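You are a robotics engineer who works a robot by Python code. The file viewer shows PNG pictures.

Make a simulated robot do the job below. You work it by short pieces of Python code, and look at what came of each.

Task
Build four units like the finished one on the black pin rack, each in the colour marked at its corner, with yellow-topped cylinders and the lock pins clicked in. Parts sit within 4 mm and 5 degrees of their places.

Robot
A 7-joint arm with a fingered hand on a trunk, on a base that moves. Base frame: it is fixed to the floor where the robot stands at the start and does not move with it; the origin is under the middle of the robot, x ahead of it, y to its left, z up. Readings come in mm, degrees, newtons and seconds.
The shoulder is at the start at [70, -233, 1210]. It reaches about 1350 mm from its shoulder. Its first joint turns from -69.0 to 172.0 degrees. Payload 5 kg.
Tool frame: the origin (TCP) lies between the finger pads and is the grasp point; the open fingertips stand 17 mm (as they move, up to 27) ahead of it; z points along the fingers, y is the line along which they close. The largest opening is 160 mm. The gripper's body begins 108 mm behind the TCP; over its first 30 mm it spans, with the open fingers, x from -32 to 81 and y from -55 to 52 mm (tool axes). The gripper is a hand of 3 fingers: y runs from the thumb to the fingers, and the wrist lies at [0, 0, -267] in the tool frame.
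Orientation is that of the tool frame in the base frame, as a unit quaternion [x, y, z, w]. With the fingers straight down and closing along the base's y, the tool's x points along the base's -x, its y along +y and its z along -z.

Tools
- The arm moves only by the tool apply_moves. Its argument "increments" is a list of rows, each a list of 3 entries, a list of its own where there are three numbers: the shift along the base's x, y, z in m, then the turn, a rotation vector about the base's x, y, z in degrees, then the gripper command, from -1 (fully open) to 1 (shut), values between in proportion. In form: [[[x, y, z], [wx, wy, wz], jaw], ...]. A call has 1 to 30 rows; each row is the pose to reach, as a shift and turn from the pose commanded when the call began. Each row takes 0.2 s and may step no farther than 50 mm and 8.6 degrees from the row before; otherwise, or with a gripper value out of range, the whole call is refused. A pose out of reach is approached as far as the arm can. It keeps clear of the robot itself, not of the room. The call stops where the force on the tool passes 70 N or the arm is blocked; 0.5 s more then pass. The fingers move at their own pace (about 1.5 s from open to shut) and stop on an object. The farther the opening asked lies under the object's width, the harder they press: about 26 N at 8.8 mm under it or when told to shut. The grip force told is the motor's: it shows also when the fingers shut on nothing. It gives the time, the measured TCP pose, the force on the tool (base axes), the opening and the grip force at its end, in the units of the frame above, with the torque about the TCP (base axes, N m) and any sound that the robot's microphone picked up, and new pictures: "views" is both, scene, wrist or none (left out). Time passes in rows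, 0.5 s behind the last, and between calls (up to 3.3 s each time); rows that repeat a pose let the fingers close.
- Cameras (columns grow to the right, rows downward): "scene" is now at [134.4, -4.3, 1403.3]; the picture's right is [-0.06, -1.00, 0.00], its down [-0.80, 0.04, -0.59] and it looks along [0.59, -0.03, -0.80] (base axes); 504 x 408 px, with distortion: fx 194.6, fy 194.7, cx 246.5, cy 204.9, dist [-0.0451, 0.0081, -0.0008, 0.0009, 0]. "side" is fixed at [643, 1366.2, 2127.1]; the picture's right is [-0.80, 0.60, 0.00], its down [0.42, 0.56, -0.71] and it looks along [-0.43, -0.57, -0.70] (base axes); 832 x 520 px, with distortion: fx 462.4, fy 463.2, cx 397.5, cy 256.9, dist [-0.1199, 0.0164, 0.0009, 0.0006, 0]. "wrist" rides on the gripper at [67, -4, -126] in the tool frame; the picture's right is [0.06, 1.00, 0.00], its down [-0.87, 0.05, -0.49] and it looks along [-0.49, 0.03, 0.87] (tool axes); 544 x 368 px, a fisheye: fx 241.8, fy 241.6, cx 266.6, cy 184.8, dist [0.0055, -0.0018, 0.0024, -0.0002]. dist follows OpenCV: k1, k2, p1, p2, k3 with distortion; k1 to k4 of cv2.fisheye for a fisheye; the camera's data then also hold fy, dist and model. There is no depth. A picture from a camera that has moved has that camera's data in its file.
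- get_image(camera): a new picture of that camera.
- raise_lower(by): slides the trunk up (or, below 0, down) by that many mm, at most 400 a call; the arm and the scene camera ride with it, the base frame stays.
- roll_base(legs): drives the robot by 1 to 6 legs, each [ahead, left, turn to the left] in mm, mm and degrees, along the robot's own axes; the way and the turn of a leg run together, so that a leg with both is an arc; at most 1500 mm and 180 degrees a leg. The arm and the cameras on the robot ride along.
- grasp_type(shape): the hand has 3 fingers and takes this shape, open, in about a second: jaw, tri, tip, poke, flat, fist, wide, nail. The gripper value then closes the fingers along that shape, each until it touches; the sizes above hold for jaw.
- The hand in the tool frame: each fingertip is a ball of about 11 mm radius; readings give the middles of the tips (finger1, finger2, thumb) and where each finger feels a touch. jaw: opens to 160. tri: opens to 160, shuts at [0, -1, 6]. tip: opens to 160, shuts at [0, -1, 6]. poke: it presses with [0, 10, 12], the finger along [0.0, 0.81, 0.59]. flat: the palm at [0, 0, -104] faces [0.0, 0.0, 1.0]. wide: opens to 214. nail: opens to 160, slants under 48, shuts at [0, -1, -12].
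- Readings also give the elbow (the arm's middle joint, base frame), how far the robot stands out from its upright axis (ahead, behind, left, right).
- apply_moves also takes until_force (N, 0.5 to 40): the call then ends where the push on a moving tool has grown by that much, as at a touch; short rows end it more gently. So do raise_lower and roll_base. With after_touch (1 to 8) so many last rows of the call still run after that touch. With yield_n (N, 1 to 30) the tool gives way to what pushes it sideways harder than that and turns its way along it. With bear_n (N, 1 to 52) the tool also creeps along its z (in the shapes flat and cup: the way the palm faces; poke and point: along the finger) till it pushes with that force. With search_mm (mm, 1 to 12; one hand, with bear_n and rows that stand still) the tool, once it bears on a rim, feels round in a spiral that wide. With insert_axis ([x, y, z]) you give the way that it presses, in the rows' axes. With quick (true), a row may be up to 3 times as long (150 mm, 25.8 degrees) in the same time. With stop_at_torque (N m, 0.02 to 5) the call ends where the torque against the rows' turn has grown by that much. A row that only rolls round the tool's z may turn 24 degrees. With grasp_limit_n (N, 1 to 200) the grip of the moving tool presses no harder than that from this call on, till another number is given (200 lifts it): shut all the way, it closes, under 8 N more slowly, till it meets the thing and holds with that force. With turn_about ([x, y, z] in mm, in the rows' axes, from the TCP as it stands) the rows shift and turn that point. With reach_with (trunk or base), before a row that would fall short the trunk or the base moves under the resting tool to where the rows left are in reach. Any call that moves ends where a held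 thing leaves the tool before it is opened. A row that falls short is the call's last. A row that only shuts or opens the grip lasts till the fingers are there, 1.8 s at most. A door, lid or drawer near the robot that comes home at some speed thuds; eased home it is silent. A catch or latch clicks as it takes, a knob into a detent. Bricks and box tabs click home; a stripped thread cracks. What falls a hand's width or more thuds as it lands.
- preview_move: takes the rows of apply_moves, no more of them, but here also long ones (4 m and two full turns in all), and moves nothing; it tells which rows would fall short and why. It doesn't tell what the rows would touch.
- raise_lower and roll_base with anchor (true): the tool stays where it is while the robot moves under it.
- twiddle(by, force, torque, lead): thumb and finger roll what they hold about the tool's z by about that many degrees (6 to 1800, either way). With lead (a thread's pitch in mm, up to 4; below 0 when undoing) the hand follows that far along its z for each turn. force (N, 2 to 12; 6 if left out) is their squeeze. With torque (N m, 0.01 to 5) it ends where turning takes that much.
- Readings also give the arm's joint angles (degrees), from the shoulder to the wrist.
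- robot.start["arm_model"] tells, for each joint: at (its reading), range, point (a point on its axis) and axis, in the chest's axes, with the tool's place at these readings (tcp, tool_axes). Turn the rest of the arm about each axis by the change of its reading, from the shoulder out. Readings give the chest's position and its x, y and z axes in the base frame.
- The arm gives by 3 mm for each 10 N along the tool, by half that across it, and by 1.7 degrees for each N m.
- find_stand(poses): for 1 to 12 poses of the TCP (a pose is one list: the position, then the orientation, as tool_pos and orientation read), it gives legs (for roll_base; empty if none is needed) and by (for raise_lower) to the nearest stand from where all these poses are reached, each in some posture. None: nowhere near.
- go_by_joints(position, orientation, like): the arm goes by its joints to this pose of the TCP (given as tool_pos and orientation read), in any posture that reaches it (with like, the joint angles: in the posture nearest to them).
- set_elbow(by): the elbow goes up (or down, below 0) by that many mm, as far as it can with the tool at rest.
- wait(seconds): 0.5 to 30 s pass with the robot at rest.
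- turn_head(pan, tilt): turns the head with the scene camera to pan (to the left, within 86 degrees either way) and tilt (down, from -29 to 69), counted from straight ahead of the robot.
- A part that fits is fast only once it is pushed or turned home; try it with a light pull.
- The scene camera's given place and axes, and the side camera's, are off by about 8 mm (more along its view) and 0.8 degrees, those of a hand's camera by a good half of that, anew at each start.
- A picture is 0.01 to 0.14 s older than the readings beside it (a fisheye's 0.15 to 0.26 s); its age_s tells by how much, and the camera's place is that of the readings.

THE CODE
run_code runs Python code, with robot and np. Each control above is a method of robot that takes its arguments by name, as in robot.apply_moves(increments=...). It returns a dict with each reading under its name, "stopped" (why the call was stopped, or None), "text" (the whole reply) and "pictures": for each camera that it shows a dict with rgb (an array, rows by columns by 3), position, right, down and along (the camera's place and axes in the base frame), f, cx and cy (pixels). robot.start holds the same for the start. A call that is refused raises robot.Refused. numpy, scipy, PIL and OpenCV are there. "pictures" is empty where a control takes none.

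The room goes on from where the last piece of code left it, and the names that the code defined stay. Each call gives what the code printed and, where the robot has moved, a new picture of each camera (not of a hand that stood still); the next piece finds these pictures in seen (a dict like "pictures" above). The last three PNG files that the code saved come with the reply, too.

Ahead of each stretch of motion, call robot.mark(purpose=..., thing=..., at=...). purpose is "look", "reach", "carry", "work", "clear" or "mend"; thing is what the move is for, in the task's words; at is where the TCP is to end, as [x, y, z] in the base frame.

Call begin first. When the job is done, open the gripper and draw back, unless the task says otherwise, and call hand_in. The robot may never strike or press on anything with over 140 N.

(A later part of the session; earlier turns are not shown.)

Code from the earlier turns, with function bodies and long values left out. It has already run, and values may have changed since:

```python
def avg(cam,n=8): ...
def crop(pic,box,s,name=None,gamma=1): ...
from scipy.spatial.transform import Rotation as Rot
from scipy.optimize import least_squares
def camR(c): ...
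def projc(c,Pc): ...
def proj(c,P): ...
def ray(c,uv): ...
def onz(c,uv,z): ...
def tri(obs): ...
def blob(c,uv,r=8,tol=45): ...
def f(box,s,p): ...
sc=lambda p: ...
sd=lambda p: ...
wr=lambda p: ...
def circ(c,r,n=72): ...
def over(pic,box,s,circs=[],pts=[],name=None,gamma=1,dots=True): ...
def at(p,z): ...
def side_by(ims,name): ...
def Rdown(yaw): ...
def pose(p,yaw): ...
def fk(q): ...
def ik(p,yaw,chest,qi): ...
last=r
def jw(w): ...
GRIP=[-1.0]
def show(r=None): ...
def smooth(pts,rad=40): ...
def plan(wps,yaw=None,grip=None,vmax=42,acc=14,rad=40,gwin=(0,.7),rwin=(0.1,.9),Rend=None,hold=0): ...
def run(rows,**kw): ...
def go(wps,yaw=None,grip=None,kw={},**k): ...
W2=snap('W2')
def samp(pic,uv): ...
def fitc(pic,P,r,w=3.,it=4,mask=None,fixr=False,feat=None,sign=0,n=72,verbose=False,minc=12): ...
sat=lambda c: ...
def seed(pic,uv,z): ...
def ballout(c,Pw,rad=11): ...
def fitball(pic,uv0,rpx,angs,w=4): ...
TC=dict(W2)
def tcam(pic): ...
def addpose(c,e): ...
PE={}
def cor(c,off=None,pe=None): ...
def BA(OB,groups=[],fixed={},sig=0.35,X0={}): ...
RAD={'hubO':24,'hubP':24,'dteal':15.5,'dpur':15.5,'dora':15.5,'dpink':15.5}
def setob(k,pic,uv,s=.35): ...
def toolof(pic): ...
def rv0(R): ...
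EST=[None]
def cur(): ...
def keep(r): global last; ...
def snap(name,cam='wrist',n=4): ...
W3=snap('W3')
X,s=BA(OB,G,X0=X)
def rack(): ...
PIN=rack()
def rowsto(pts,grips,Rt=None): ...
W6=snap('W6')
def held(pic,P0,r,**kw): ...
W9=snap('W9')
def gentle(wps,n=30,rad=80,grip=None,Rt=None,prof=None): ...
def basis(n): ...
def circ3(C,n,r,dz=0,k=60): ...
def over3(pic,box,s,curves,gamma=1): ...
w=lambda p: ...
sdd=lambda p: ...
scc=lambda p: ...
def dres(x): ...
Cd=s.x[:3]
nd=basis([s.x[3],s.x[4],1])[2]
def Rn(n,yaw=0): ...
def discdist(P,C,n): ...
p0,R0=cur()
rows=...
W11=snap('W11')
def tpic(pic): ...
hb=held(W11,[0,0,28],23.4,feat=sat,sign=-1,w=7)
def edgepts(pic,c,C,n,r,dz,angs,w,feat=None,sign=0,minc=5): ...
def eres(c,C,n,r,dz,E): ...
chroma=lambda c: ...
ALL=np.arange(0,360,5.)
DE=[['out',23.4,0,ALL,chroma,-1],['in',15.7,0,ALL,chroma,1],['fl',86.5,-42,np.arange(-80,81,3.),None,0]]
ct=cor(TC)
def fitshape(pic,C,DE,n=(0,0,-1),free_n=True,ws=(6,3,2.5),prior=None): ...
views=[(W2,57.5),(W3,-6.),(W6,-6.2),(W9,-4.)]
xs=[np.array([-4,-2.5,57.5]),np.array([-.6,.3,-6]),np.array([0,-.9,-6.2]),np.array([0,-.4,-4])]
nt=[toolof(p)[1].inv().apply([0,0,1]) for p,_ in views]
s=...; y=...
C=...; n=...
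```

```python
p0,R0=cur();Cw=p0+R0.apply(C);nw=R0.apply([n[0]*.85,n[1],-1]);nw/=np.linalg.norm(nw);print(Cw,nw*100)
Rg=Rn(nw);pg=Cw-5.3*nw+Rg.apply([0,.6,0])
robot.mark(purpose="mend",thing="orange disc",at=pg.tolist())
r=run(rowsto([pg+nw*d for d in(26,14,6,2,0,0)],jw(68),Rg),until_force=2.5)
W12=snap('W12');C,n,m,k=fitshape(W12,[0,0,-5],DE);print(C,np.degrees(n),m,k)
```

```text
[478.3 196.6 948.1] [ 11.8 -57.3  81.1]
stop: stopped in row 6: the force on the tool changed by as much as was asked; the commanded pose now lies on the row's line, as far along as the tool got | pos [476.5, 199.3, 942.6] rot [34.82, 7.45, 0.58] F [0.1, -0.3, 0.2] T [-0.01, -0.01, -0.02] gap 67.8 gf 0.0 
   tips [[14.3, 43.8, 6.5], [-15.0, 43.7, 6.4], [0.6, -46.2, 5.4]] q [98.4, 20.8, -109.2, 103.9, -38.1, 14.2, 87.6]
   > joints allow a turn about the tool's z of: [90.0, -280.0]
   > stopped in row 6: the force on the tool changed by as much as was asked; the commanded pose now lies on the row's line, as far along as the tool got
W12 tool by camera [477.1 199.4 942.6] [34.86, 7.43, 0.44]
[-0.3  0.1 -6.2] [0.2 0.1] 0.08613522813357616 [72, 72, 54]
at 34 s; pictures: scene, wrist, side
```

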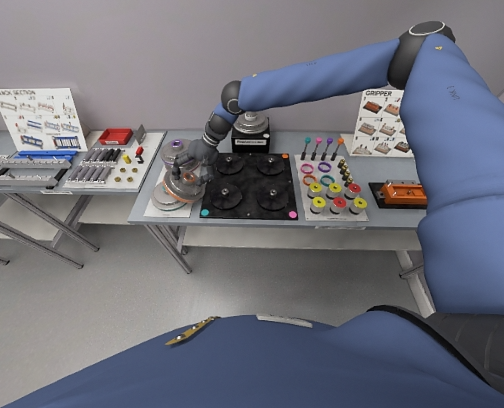

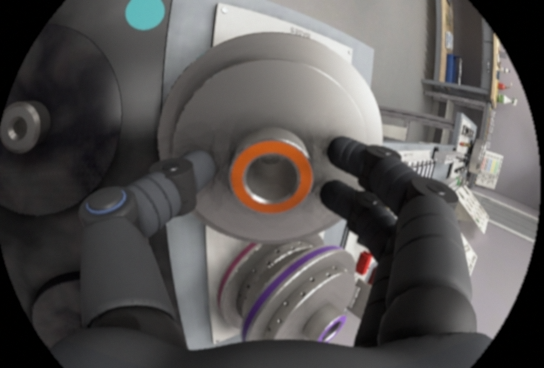

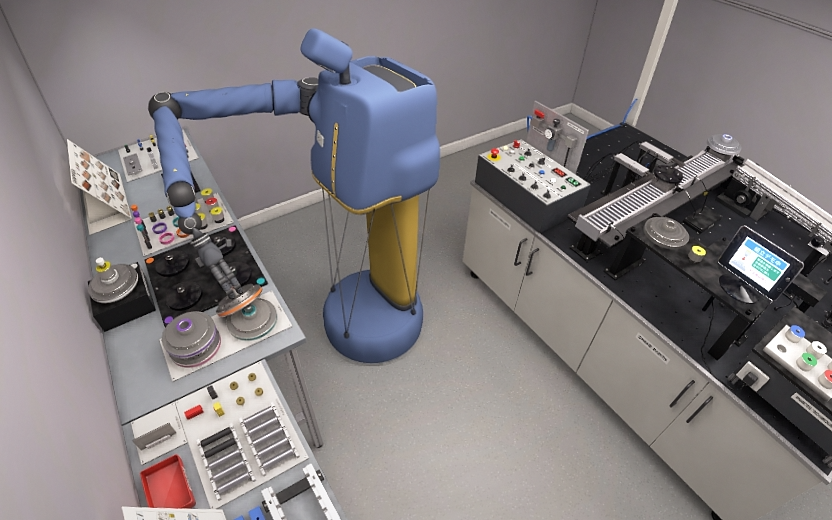

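```python
p0,R0=cur();nw=R0.apply([0,0,-1]);B=p0+R0.apply([-.3,.1,52.3]);hd=np.r_[nw[:2],0];hd/=np.linalg.norm(hd)
Pv=np.array([463.3,289.5,0])+12.5*hd;Pv[2]=B[2]-((Pv-B)[:2]@nw[:2])/nw[2];print('pivot',Pv,np.linalg.norm(Pv-B))
tilt=np.degrees(np.arccos(nw[2]));axis=np.cross(nw,[0,0,1]);axis/=np.linalg.norm(axis)
r=run([[[0,0,0],[0,0,0],jw(56)],[[0,0,0],[0,0,0],1],[[0,0,0],[0,0,0],1]])
def piv(a,feed): return Pv+Rot.from_rotvec(axis*a,degrees=True).apply(p0-Pv)+np.array([0,0,feed])
angs=[0,0,0.3,1,2,3.5,5.5,7.5,9.5,11,12,12,12,12];feeds=[1,2,2.5]+[3]*11
rows=[[((piv(a,fd)-p0)/1000).tolist(),(axis*a).tolist(),1] for a,fd in zip(angs,feeds)]
r=run(rows)
W13=snap('W13');C,n,m,k=fitshape(W13,[0,0,-5],DE);print(C,np.degrees(n),m,k)
```

```text
pivot [466.  277.3 934.4] 59.217966814922804
stop: None | pos [477.5, 199.5, 943.2] rot [34.82, 7.45, 0.35] F [-0.6, -2.1, 0.7] T [-0.02, 0.03, 0.01] gap 43.4 gf 25.8 
   tips [[14.4, 29.1, 5.1], [-14.9, 30.3, 4.9], [0.0, -32.6, 3.8]] q [98.4, 20.8, -109.2, 103.9, -38.1, 14.2, 87.6]
   > mean force: [-0.16, -0.57, 0.09]
   > touch: [[11.3, 23.3, 6.4], [-11.7, 23.0, 5.2], [0.1, -23.3, 3.4]]
   > joints allow a turn about the tool's z of: [90.0, -280.0]
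stop: None | pos [477.0, 203.2, 959.5] rot [23.08, 4.96, 0.46] F [0.3, -3.8, -11.4] T [0.08, 0.03, 0.01] gap 40.4 gf 25.9 
   tips [[15.2, 28.4, 5.9], [-15.0, 29.0, 6.0], [0.7, -34.0, 5.7]] q [104.1, 14.3, -110.0, 102.6, -47.5, 14.4, 92.3]
   > mean force: [0.64, -4.15, -12.05]
   > touch: [[11.9, 20.8, 5.4], [-11.5, 20.6, 5.6], [0.0, -25.1, 4.8]]
   > joints allow a turn about the tool's z of: [90.0, -280.0]
W13 tool by camera [475.9 203.3 958.7] [23.19, 5.01, 0.44]
[-0.4 -1.4 -4.6] [-0.2 -1.2] 0.09042869912474628 [72, 72, 54]
at 38 s; pictures: scene, wrist, side
```

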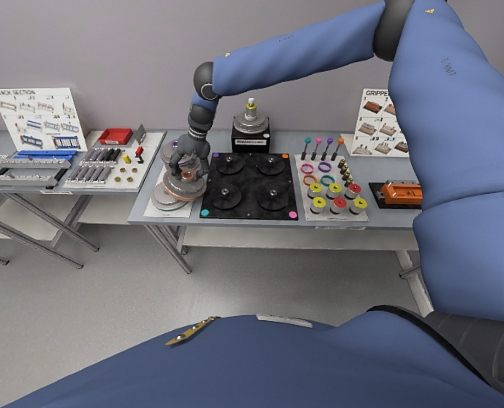

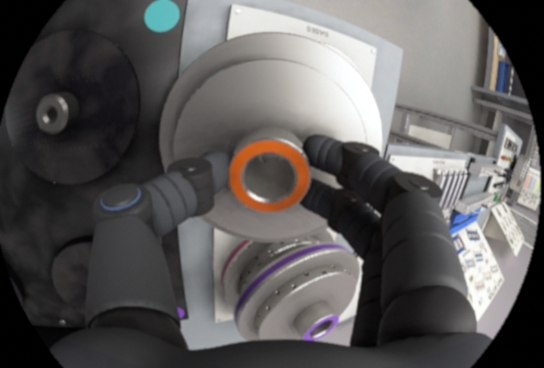

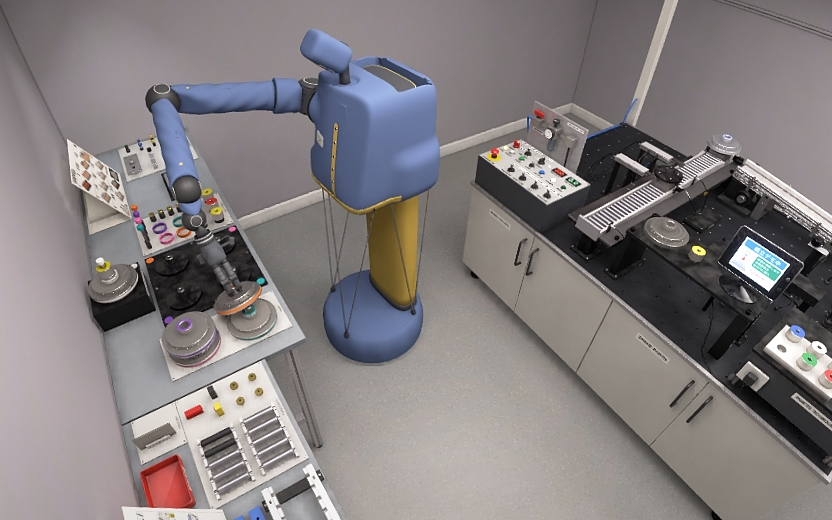

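```python
angs=np.r_[12.5,14,16,18.5,21,23.5,26,28.5,31,33,34.5,tilt,tilt,tilt,tilt,tilt,tilt,tilt,tilt]
feeds=np.r_[np.linspace(3.3,7,12),8,9.5,11,12,12,12,12]
b0=piv(12,3)
rows=[[((piv(a,fd)-b0)/1000).tolist(),(axis*(a-12)).tolist(),1] for a,fd in zip(angs,feeds)]
r=run(rows)
W14=snap('W14');C,n,m,k=fitshape(W14,[0,-1,-4],DE);print(C,np.degrees(n),m,k)
```

```text
stop: None | pos [473.0, 218.0, 998.4] rot [-0.23, 0.11, 0.8] F [0.2, -0.1, -17.8] T [-0.03, -0.03, -0.03] gap 39.0 gf 25.8 
   tips [[14.2, 30.2, 6.7], [-15.3, 30.5, 6.9], [0.4, -31.9, 5.0]] q [114.0, -2.1, -113.2, 94.9, -64.2, 21.7, 96.6]
   > mean force: [0.53, -0.15, -17.8]
   > touch: [[11.7, 23.3, 6.8], [-12.3, 23.8, 5.5], [0.0, -22.6, 5.3]]
   > joints allow a turn about the tool's z of: [80.0, -200.0]
W14 tool by camera [473.5 219.5 998.3] [-0.12, 0.13, 0.73]
[-0.6  1.1  0.4] [-1.   1.1] 0.09966827092613549 [72, 72, 51]
at 42 s; pictures: scene, wrist, side
```

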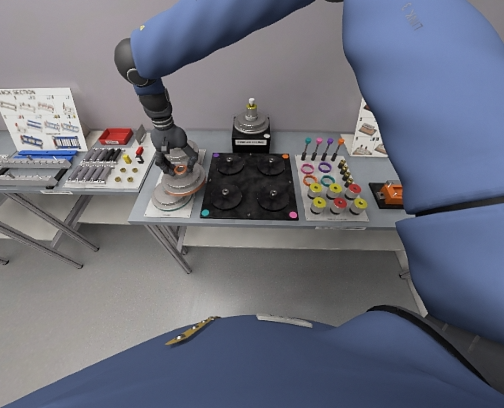

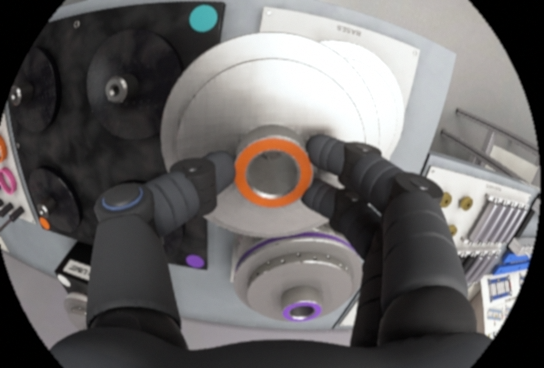

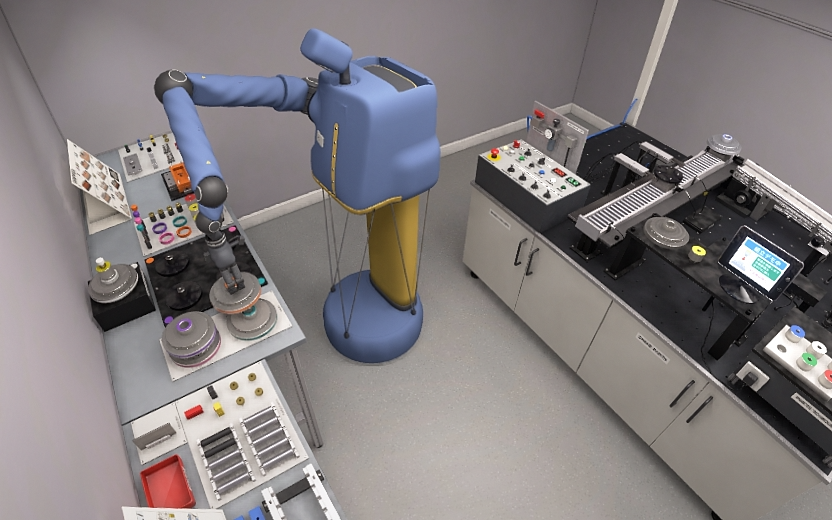

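```python
RAD['hubO']=RAD['hubP']=23.5
def locate(pic,keys,verbose=True):
    obs=[]
    for k in keys:
        try:
            P_,r_,uv=fitc(pic,X[k],RAD[k],feat=sat,sign=-1,w=3.5)
            if abs(r_-RAD[k])<1.2 and np.linalg.norm(P_-X[k])<7: obs.append((k,uv))
        except Exception as e: pass
    ps=np.array([.8,.8,.8,.08,.08,.08])
    s=least_squares(lambda e:np.r_[e/ps,((proj(cor(pic,None,e),[X[k] for k,_ in obs])-np.array([u for _,u in obs]))/.35).ravel()],np.zeros(6),loss='soft_l1',f_scale=2)
    PE[id(pic)]=s.x;EST[0]=toolof(pic)
    if verbose: print('located by',[k for k,_ in obs],s.x[:3],'->',EST[0][0],rv0(EST[0][1]),'res',s.fun[6:]*.35)
    return obs
for k,uv in locate(W14,['dteal','dpur','dora','hubP']): setob(k,W14,uv,.3)
p0,R0=cur();tgt=np.array([463.3-(-.4),289.3,p0[2]])
robot.mark(purpose="mend",thing="orange disc",at=[463.7,289.3,975])
rows=gentle([tgt],n=14,Rt=R0)
r=run(rows)
W15=snap('W15');C,n,m,k=fitshape(W15,[0,1,1],DE);print(C,np.degrees(n),m,k)
```

```text
located by ['dteal', 'dpur', 'dora', 'hubP'] [0.2 0.5 0.2] -> [473.7 220.1 998.6] [-0.11, 0.1, 0.74] res [ 0.2 -0.1  0.1  0.1 -0.   0.2 -0.2 -0. ]
stop: stopped in row 14: the held thing left the tool; the commanded pose is now the measured one | pos [462.4, 288.6, 1005.4] rot [-0.11, 0.11, 0.8] F [-0.4, -0.2, 0.4] T [-0.02, -0.01, 0.03] gap 11.6 gf 0.0 
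   tips [[14.6, 16.1, 6.5], [-14.8, 17.1, 5.9], [-0.3, -17.5, 5.4]] q [114.1, -8.8, -112.1, 88.6, -64.7, 24.2, 97.7]
   > joints allow a turn about the tool's z of: [80.0, -150.0]
   > stopped in row 14: the held thing left the tool; the commanded pose is now the measured one
W15 tool by camera [ 462.4  289.6 1004.6] [-0.06, 0.11, 0.75]
[ 5.2 -0.6  6.4] [9.3 2.2] 0.23307109329337206 [20, 15, 37]
at 46 s; pictures: scene, wrist, side
```

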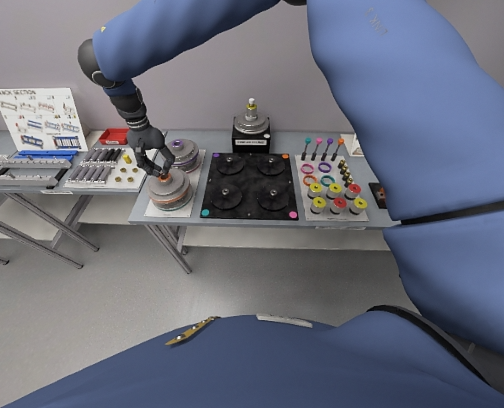

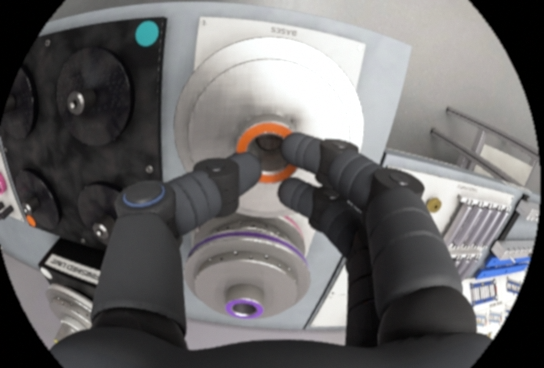

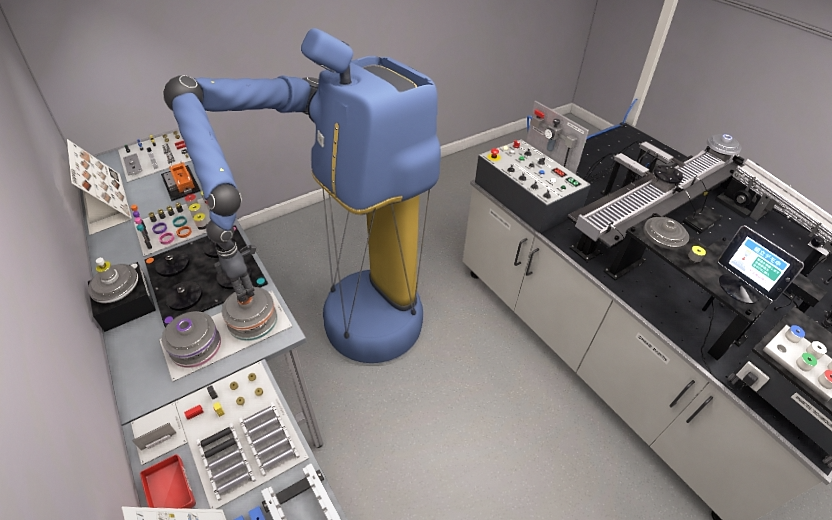

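```python
print(last['text'].split('\n')[-3:])
for k,uv in locate(W15,['dteal','dpur','dora','hubP']): setob(k,W15,uv,.3)
h=fitc(W15,X['hubO'],23.4,feat=sat,sign=-1,w=5,mask=lambda a:(a>110)&(a<280),fixr=True,verbose=True)[0]
GRIP[0]=jw(12)
robot.mark(purpose="mend",thing="orange disc",at=[h[0],h[1]+.5,948])
zs=[1004,1002,999,994,987,978,968,960,955,952,950,948,946,944,942]
gs=[jw(w_) for w_ in(34,56,78,100,122,140)]+[jw(147)]*9
r=run(rowsto([(h[0],h[1]+.5,z) for z in zs],gs),until_force=2.5)
W16=snap('W16');C,n,m,k=fitshape(W16,[0,0,-25],DE);print(C,np.degrees(n),m,k)
S3=snap('S3','scene');crop(S3,(130,130,215,215),10,'a.png')
```

```text
['chest axes: [[1.0, 0.0054, -0.0047], [-0.0054, 1.0, 0.0004], [0.0047, -0.0003, 1.0]]', 'head pan, tilt: [-3.2, 53.4]', 'stopped in row 14: the held thing left the tool; the commanded pose is now the measured one']
located by ['dteal', 'dpur', 'dora', 'hubP'] [0.1 0.2 1.2] -> [ 462.6  289.7 1005.7] [-0.09, 0.09, 0.77] res [-0.1 -0.   0.2 -0.7 -0.3  0.2  0.1  0.5]
fit [462.8 288.4 973.7] 23.4 n 27 med 0.03
stop: stopped in row 14: the force on the tool changed by as much as was asked; the commanded pose now lies on the row's line, as far along as the tool got | pos [462.7, 288.7, 949.3] rot [0.0, 0.23, 0.34] F [-0.4, -0.3, 2.6] T [0.03, 0.0, -0.01] gap 147.2 gf 0.1 
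   tips [[15.0, 84.3, 5.8], [-15.1, 84.3, 5.9], [-0.6, -86.0, 4.8]] q [109.7, -9.3, -113.9, 88.2, -63.5, 20.2, 98.2]
   > touch: [[14.5, 83.8, 16.1], [-14.4, 83.7, 16.6], [0.0, -85.2, 15.8]]
   > joints allow a turn about the tool's z of: [80.0, -150.0]
   > stopped in row 14: the force on the tool changed by as much as was asked; the commanded pose now lies on the row's line, as far along as the tool got
W16 tool by camera [463.3 288.8 948.9] [-0.0, 0.19, 0.22]
[ -0.3  -0.5 -24. ] [0.2 0.2] 0.08808739376394306 [72, 72, 54]
at 50 s; pictures: scene, wrist, side, a.png
```

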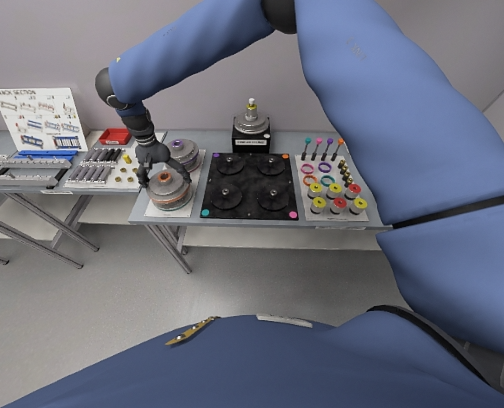

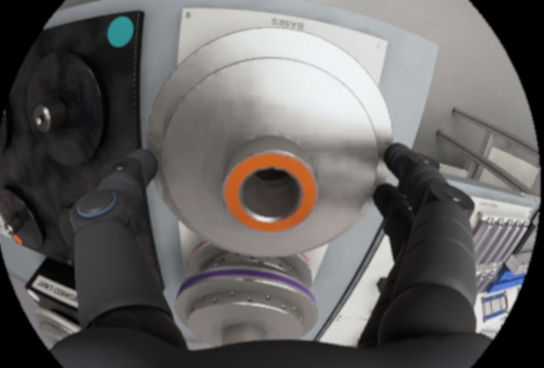

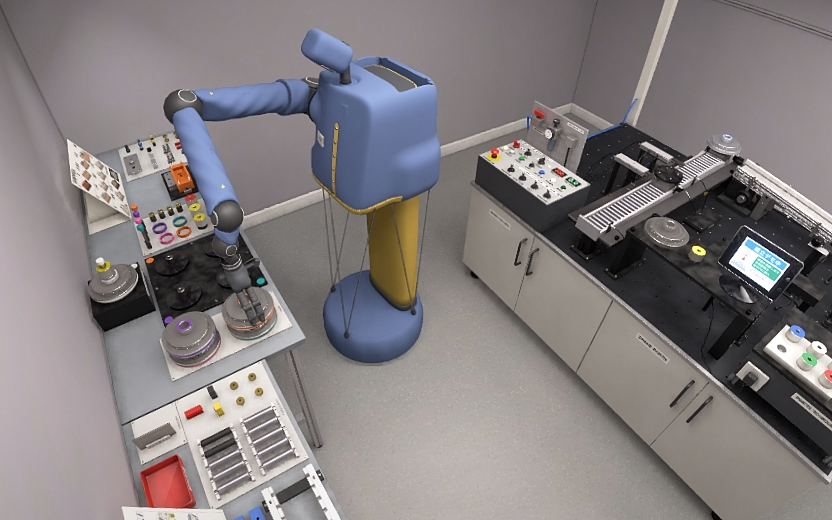

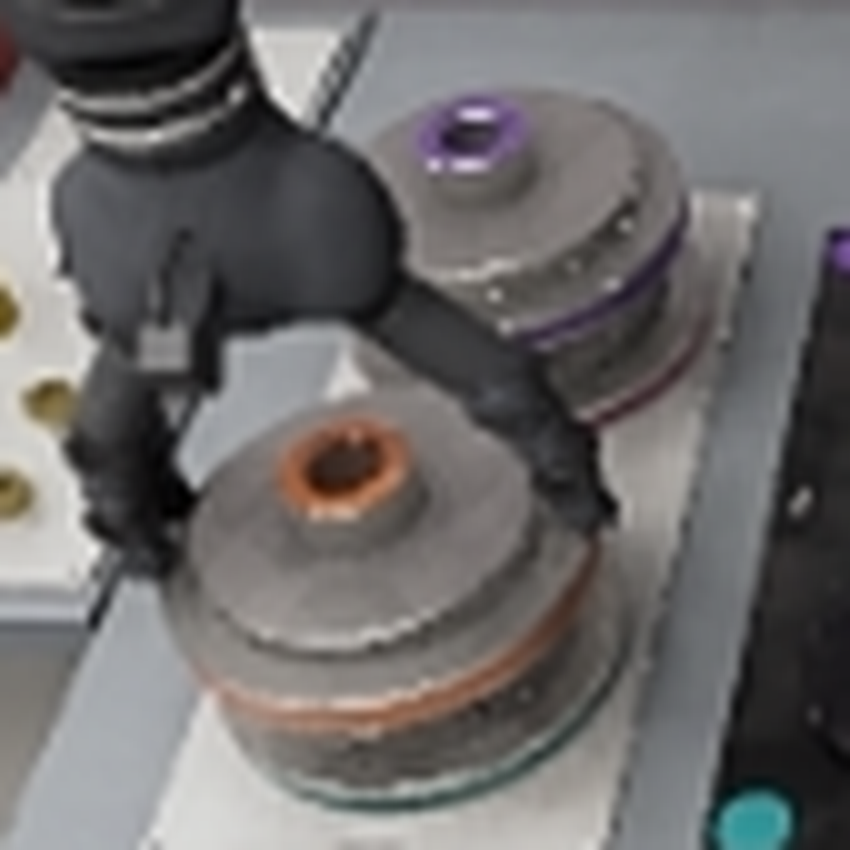

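```python
r=run([[[.0003,0,.0008],[0,0,0],jw(140)],[[.0003,0,.0008],[0,0,0],1],[[.0003,0,.0008],[0,0,0],1]])
W17=snap('W17');C,n,m,k=fitshape(W17,[0,0,-24],DE);print(C,np.degrees(n),m,k)
r=run([[[0,0,z/1000],[0,0,0],1] for z in(1,2.5,4,5.5,7,8.5,10,12,14,15.5,16,16,16)])
W18=snap('W18');C,n,m,k=fitshape(W18,[0,0,-23],DE);print(C,np.degrees(n),m,k)
```

```text
stop: None | pos [463.6, 287.5, 950.7] rot [0.34, 0.11, 0.23] F [-0.7, -0.3, 3.1] T [0.24, -0.05, 0.01] gap 133.0 gf 25.8 
   tips [[15.3, 73.6, 8.1], [-14.4, 73.9, 8.5], [0.2, -76.9, 6.1]] q [109.7, -8.9, -113.7, 88.4, -63.3, 20.0, 98.2]
   > mean force: [-0.95, -1.41, 4.24]
   > touch: [[15.2, 71.6, 11.7], [-12.4, 72.1, 10.7], [5.7, -77.3, 14.0]]
   > joints allow a turn about the tool's z of: [80.0, -150.0]
W17 tool by camera [463.5 288.  951.8] [0.4, 0.14, 0.17]
[ -0.    0.2 -21.9] [0.2 0.7] 0.07937261446119633 [72, 72, 54]
stop: None | pos [464.7, 288.2, 964.6] rot [0.0, 0.23, 0.11] F [0.0, 0.0, -17.8] T [0.03, -0.03, -0.01] gap 128.6 gf 26.1 
   tips [[15.0, 74.4, 6.5], [-15.2, 73.9, 7.2], [0.1, -75.3, 5.9]] q [110.7, -8.9, -112.9, 88.4, -64.4, 20.9, 98.0]
   > mean force: [0.58, -0.16, -17.76]
   > touch: [[15.1, 65.9, 7.1], [-12.4, 65.9, 7.6], [0.0, -66.7, 3.9]]
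   > joints allow a turn about the tool's z of: [80.0, -150.0]
W18 tool by camera [464.4 288.7 965.4] [-0.06, 0.04, 0.23]
[ -0.   -0.4 -21.9] [-0.7  0.8] 0.10029731479862378 [72, 72, 53]
at 54 s; pictures: scene, wrist, side
```

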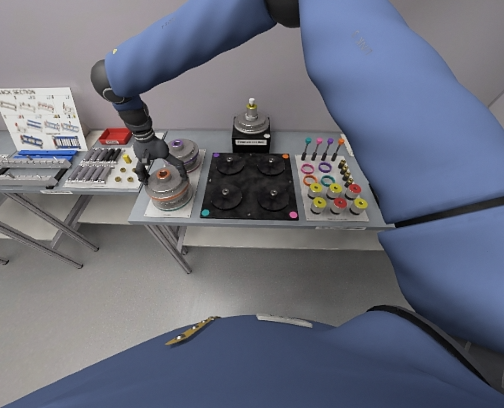

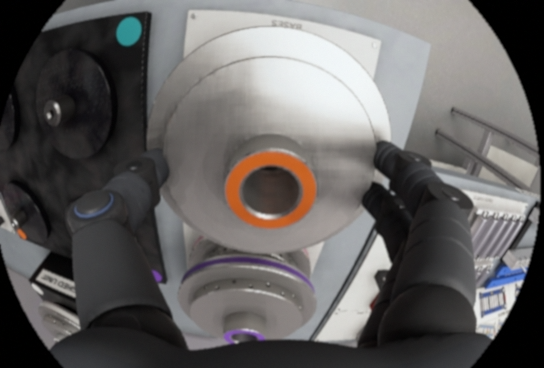

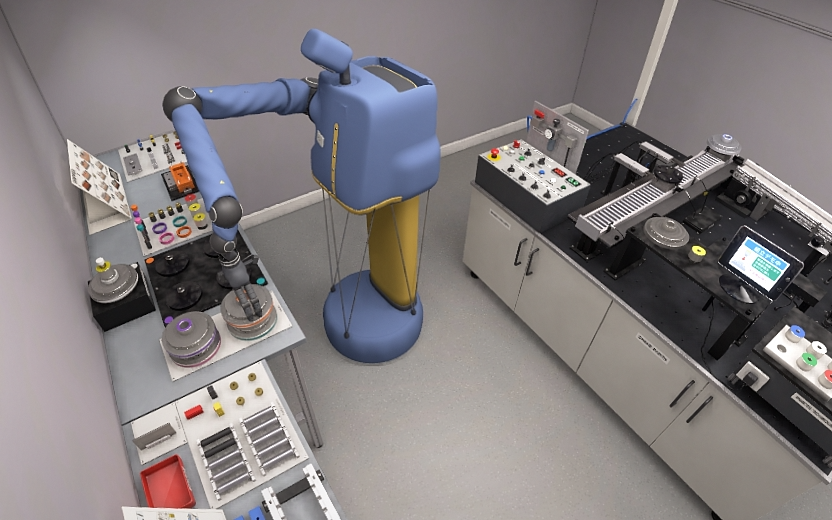

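```python
robot.mark(purpose="carry",thing="orange disc",at=[464,288,982])
r=run([[[0,0,z/1000],[0,0,0],1] for z in(8,17,17,17)])
W19=snap('W19');C,n,m,k=fitshape(W19,[0,0,-22],DE);np.set_printoptions(precision=2);print(C,np.degrees(n),m,k);np.set_printoptions(precision=1)
```

```text
stop: None | pos [465.4, 288.6, 981.5] rot [0.0, 0.23, 0.23] F [0.3, -0.8, -17.8] T [-0.01, 0.0, 0.01] gap 128.6 gf 25.5 
   tips [[15.0, 74.4, 6.5], [-15.2, 73.9, 7.2], [0.1, -75.3, 5.9]] q [111.6, -8.7, -112.1, 88.3, -65.2, 21.9, 97.7]
   > mean force: [-0.14, 0.09, -17.37]
   > touch: [[15.4, 65.9, 7.4], [-12.0, 66.0, 7.0], [0.2, -66.7, 4.2]]
   > joints allow a turn about the tool's z of: [80.0, -160.0]
W19 tool by camera [465.3 289.8 981.2] [0.05, 0.15, 0.15]
[ -0.03  -0.37 -21.69] [-0.75  0.85] 0.08818188538860408 [72, 72, 54]
at 55 s; pictures: scene, wrist, side
```

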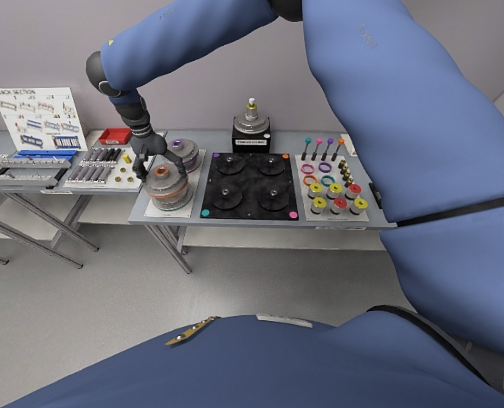

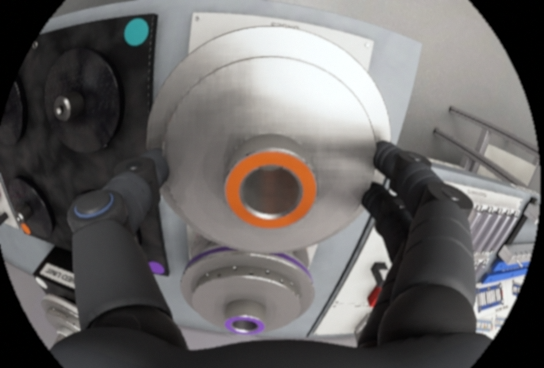

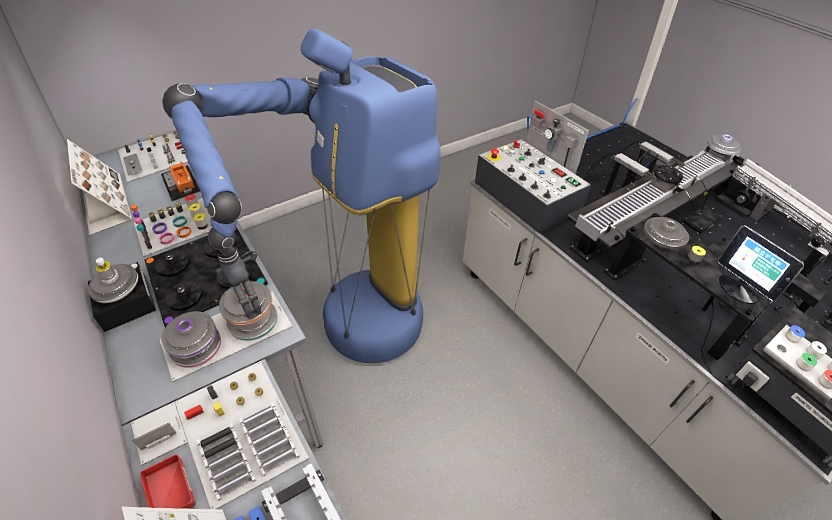

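```python
p0,R0=cur()
robot.mark(purpose="carry",thing="orange disc",at=[610.5,-147.5,911])
r=run(gentle([p0+[6,-45,0]],n=7,Rt=R0))
W20=snap('W20');C,n,m,k=fitshape(W20,[0,0,-22],DE);np.set_printoptions(precision=2);print(C,np.degrees(n),m,k);np.set_printoptions(precision=1)
```

```text
stop: None | pos [469.9, 244.3, 981.7] rot [0.0, 0.11, 0.23] F [0.1, -0.2, -17.5] T [-0.04, -0.01, 0.0] gap 128.6 gf 25.7 
   tips [[15.0, 74.4, 6.5], [-15.2, 73.9, 7.2], [0.1, -75.3, 5.9]] q [112.1, -4.3, -112.6, 92.7, -64.9, 20.7, 97.3]
   > touch: [[15.4, 66.3, 7.2], [-12.3, 65.6, 7.2], [0.3, -66.5, 4.3]]
   > joints allow a turn about the tool's z of: [80.0, -190.0]
W20 tool by camera [469.3 243.6 980.9] [-0.03, 0.2, 0.19]
[  0.07  -0.32 -21.59] [-0.7   1.07] 0.08133678271761435 [72, 72, 54]
at 56 s; pictures: scene, wrist, side
```

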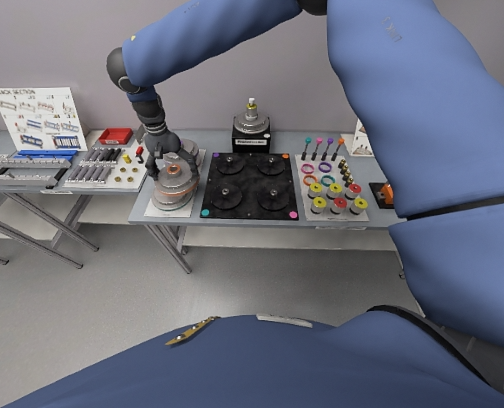

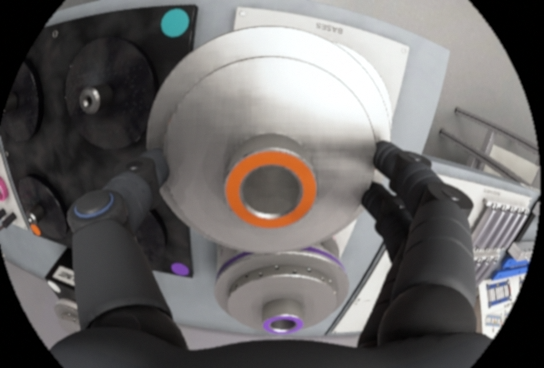

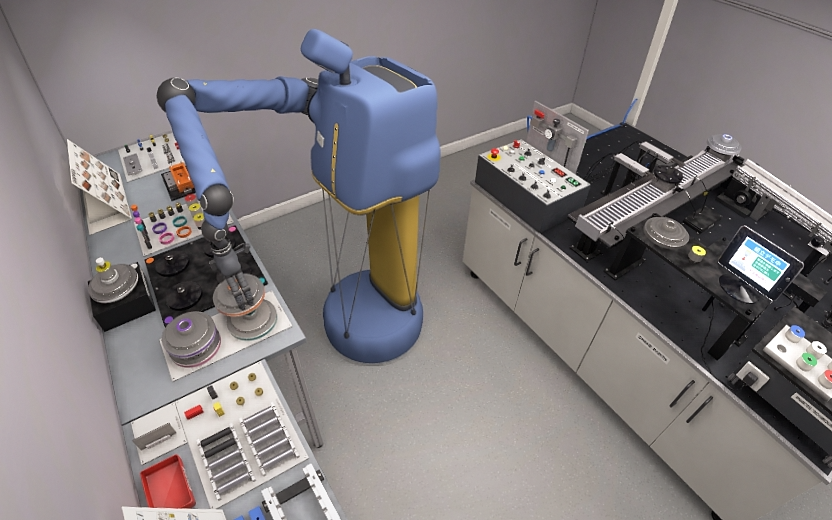

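```python
def level(n,yaw=0):
    """tool orientation (about yaw) for which the tool-frame axis n=(nx,ny,-1) points straight up"""
    R=Rdown(yaw);v=R.apply([n[0],n[1],-1.]);v/=np.linalg.norm(v);ax=np.cross(v,[0,0,1]);return Rot.from_rotvec(ax)*R
for k,uv in locate(W20,['dteal','dpur','dora']): setob(k,W20,uv,.3)
Rl=level(n*.8);Bt=C-58.5*np.array([n[0],n[1],-1])*[.8,.8,1]
t=np.r_[PIN['orange'],919]-Rl.apply(Bt);print(t)
r=run(gentle([(495,130,978),(t[0]-12,t[1]+30,t[2]+5),t],n=24,Rt=Rl))
W21=snap('W21');C,n,m,k=fitshape(W21,[0,0,-22],DE);np.set_printoptions(precision=2);print(C,np.degrees(n),m,k);np.set_printoptions(precision=1)
crop(W21,(0,0,544,368),2.5,'a.png')
```

```text
located by ['dteal', 'dpur', 'dora'] [-0.2  1.   1.3] -> [469.2 244.6 982.2] [-0.05, 0.15, 0.25] res [ 0.1 -0.2  0.1  0.2 -0.1  0.4]
[ 610.8 -147.3  955.9]
stop: None | pos [612.9, -148.5, 955.2] rot [1.03, -0.46, -0.11] F [-0.2, 0.6, -17.7] T [0.0, -0.02, 0.01] gap 128.5 gf 26.2 
   tips [[15.0, 74.4, 6.5], [-15.2, 73.9, 7.2], [0.1, -75.3, 5.9]] q [112.7, 27.1, -124.3, 96.4, -63.3, 16.8, 67.9]
   > touch: [[14.9, 66.3, 6.7], [-12.8, 66.1, 7.3], [-0.2, -67.3, 4.6]]
   > joints allow a turn about the tool's z of: [110.0, -250.0]
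W21 tool by camera [ 610.9 -148.2  955. ] [1.02, -0.7, -0.09]
[  0.23  -0.15 -21.01] [-1.32  0.99] 0.06399586816429353 [72, 72, 54]
at 62 s; pictures: scene, wrist, side, a.png
```

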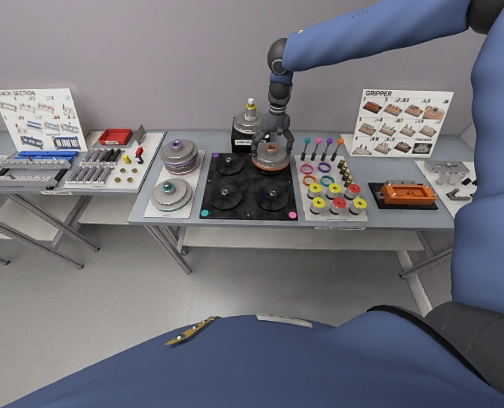

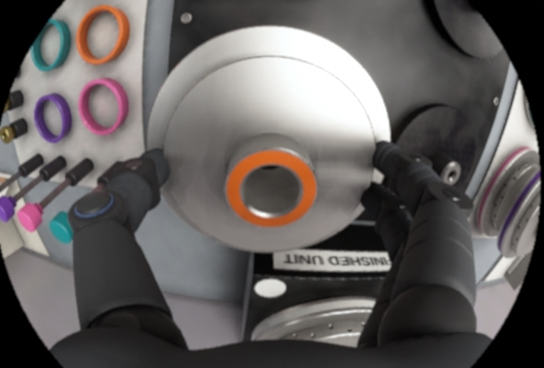

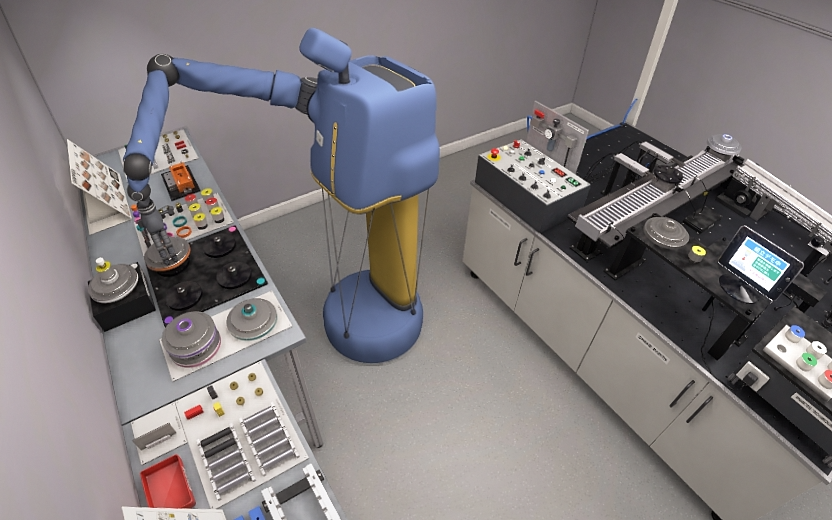

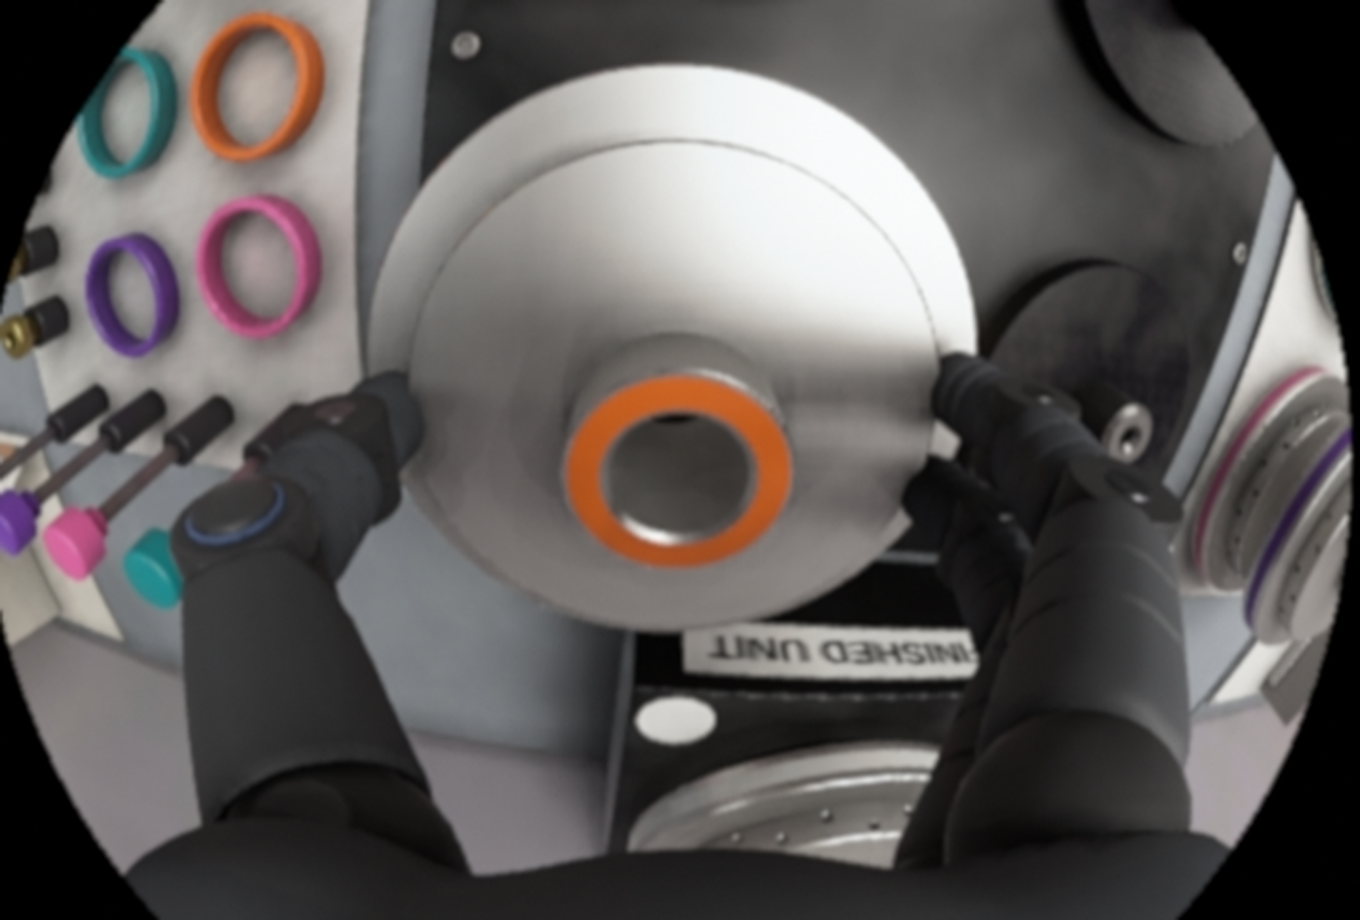

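```python
pp=np.r_[PIN['purple'],907]
a=over(W21,(425,150,480,200),12,[(pp,4),(pp-[0,0,2],13.5),(at(pp,876),66)],gamma=.7)
b=over(W21,(25,0,135,150),6,[(at(X[k],869),31) for k in('rpink','rpur','rora','rteal')])
c=over(W21,(248,272,294,304),12,[(X['wdot'],15.5)])
side_by([a,b,c],'a.png')
a=over(W11,(30,85,90,142),10,[(np.r_[PIN['teal'],907],4),(np.r_[PIN['teal'],905],13.5)],gamma=.7)
b=over(W12,(0,95,60,160),10,[(np.r_[PIN['teal'],907],4),(np.r_[PIN['teal'],905],13.5)],gamma=.7)
c=over(W13,(28,85,88,142),10,[(np.r_[PIN['teal'],907],4),(np.r_[PIN['teal'],905],13.5)],gamma=.7)
side_by([a,b,c],'b.png')
```

```text
at 62 s; pictures: a.png, b.png
```

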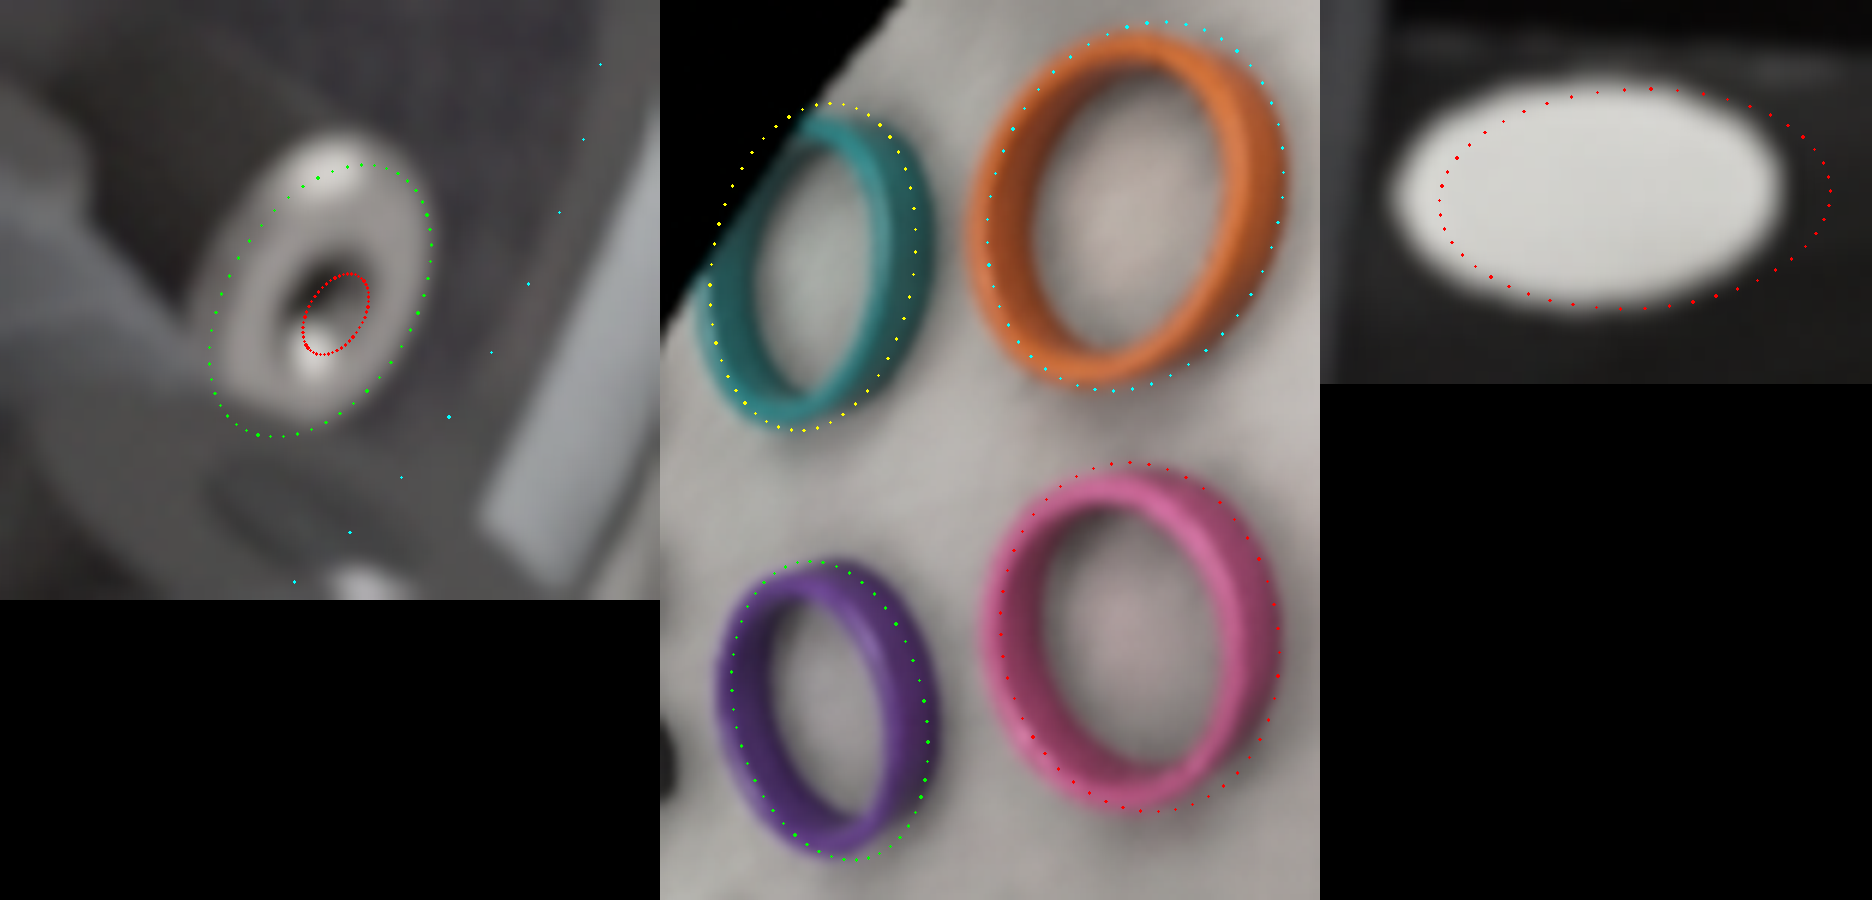

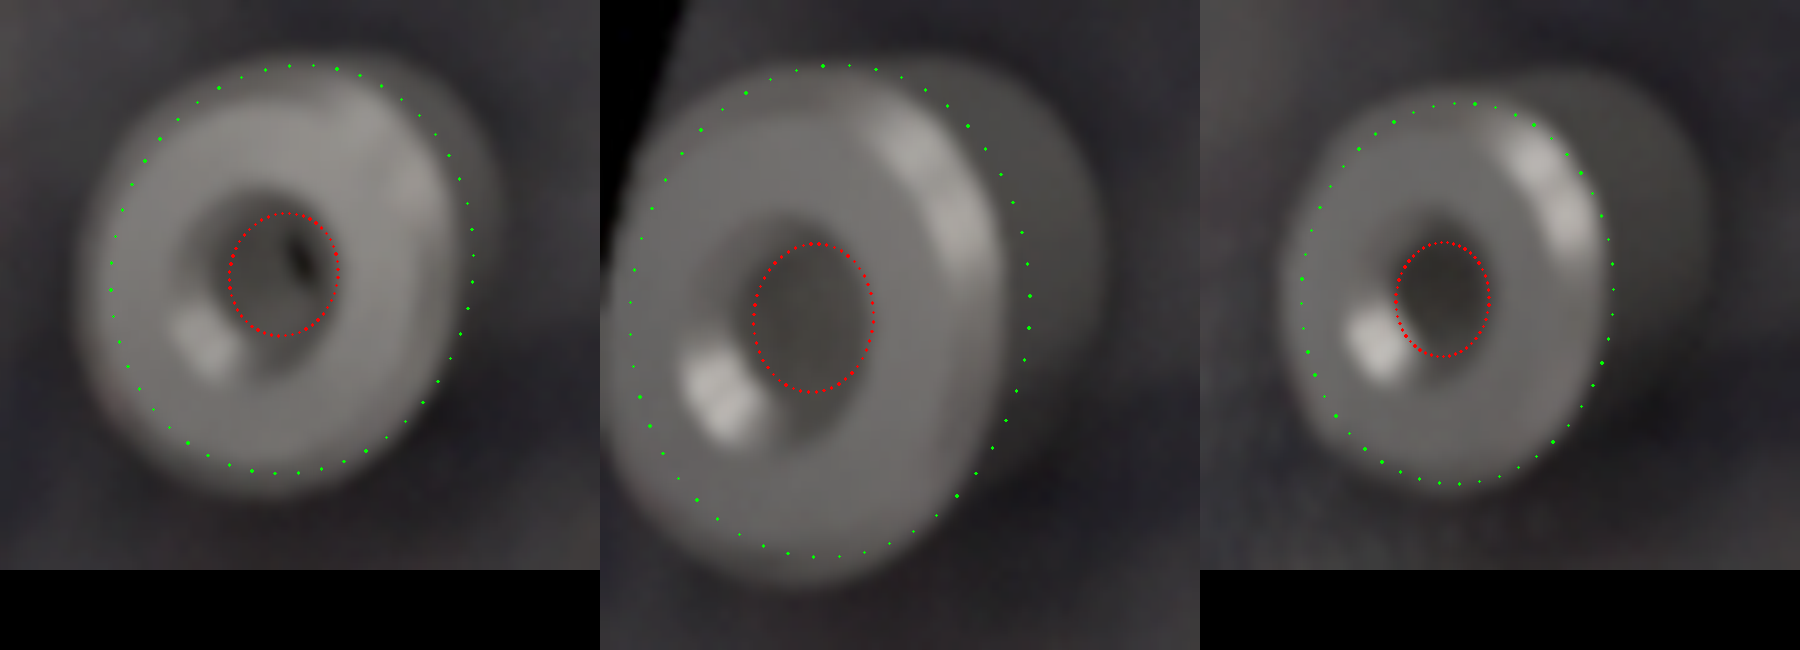

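```python
p0,R0=cur();Rl=level(n*.8);rv=(Rl*R0.inv()).as_rotvec(degrees=True).tolist()
rows=[[[-.0005,-.0008,-z/1000],rv,1] for z in(3,7,10,13,16,20,25,30,35,39,42,44,46,48,50,52,54)]
r=run(rows,until_force=12)
W22=snap('W22');C,n,m,k=fitshape(W22,[0,0,-22],DE);print(C,np.degrees(n),m,k)
```

```text
stop: stopped in row 15: the force on the tool changed by as much as was asked; the commanded pose now lies on the row's line, as far along as the tool got | pos [609.7, -150.0, 914.1] rot [1.15, -1.03, -0.23] F [2.0, -2.3, -15.3] T [0.11, 0.01, -0.01] gap 127.0 gf 25.7 
   tips [[15.1, 73.1, 6.9], [-15.2, 72.4, 6.9], [-0.4, -75.6, 5.6]] q [109.7, 27.3, -124.6, 96.2, -61.7, 13.7, 67.9]
   > touch: [[15.6, 64.8, 7.0], [-13.1, 64.7, 6.4], [-0.3, -68.2, 3.9]]
   > joints allow a turn about the tool's z of: [110.0, -250.0]
   > stopped in row 15: the force on the tool changed by as much as was asked; the commanded pose now lies on the row's line, as far along as the tool got
W22 tool by camera [ 610.7 -149.4  914.3] [1.23, -0.99, -0.14]
[  0.4  -0.9 -20.9] [-1.4  1.3] 0.08379422495718022 [72, 72, 54]
at 66 s; pictures: scene, wrist, side
```

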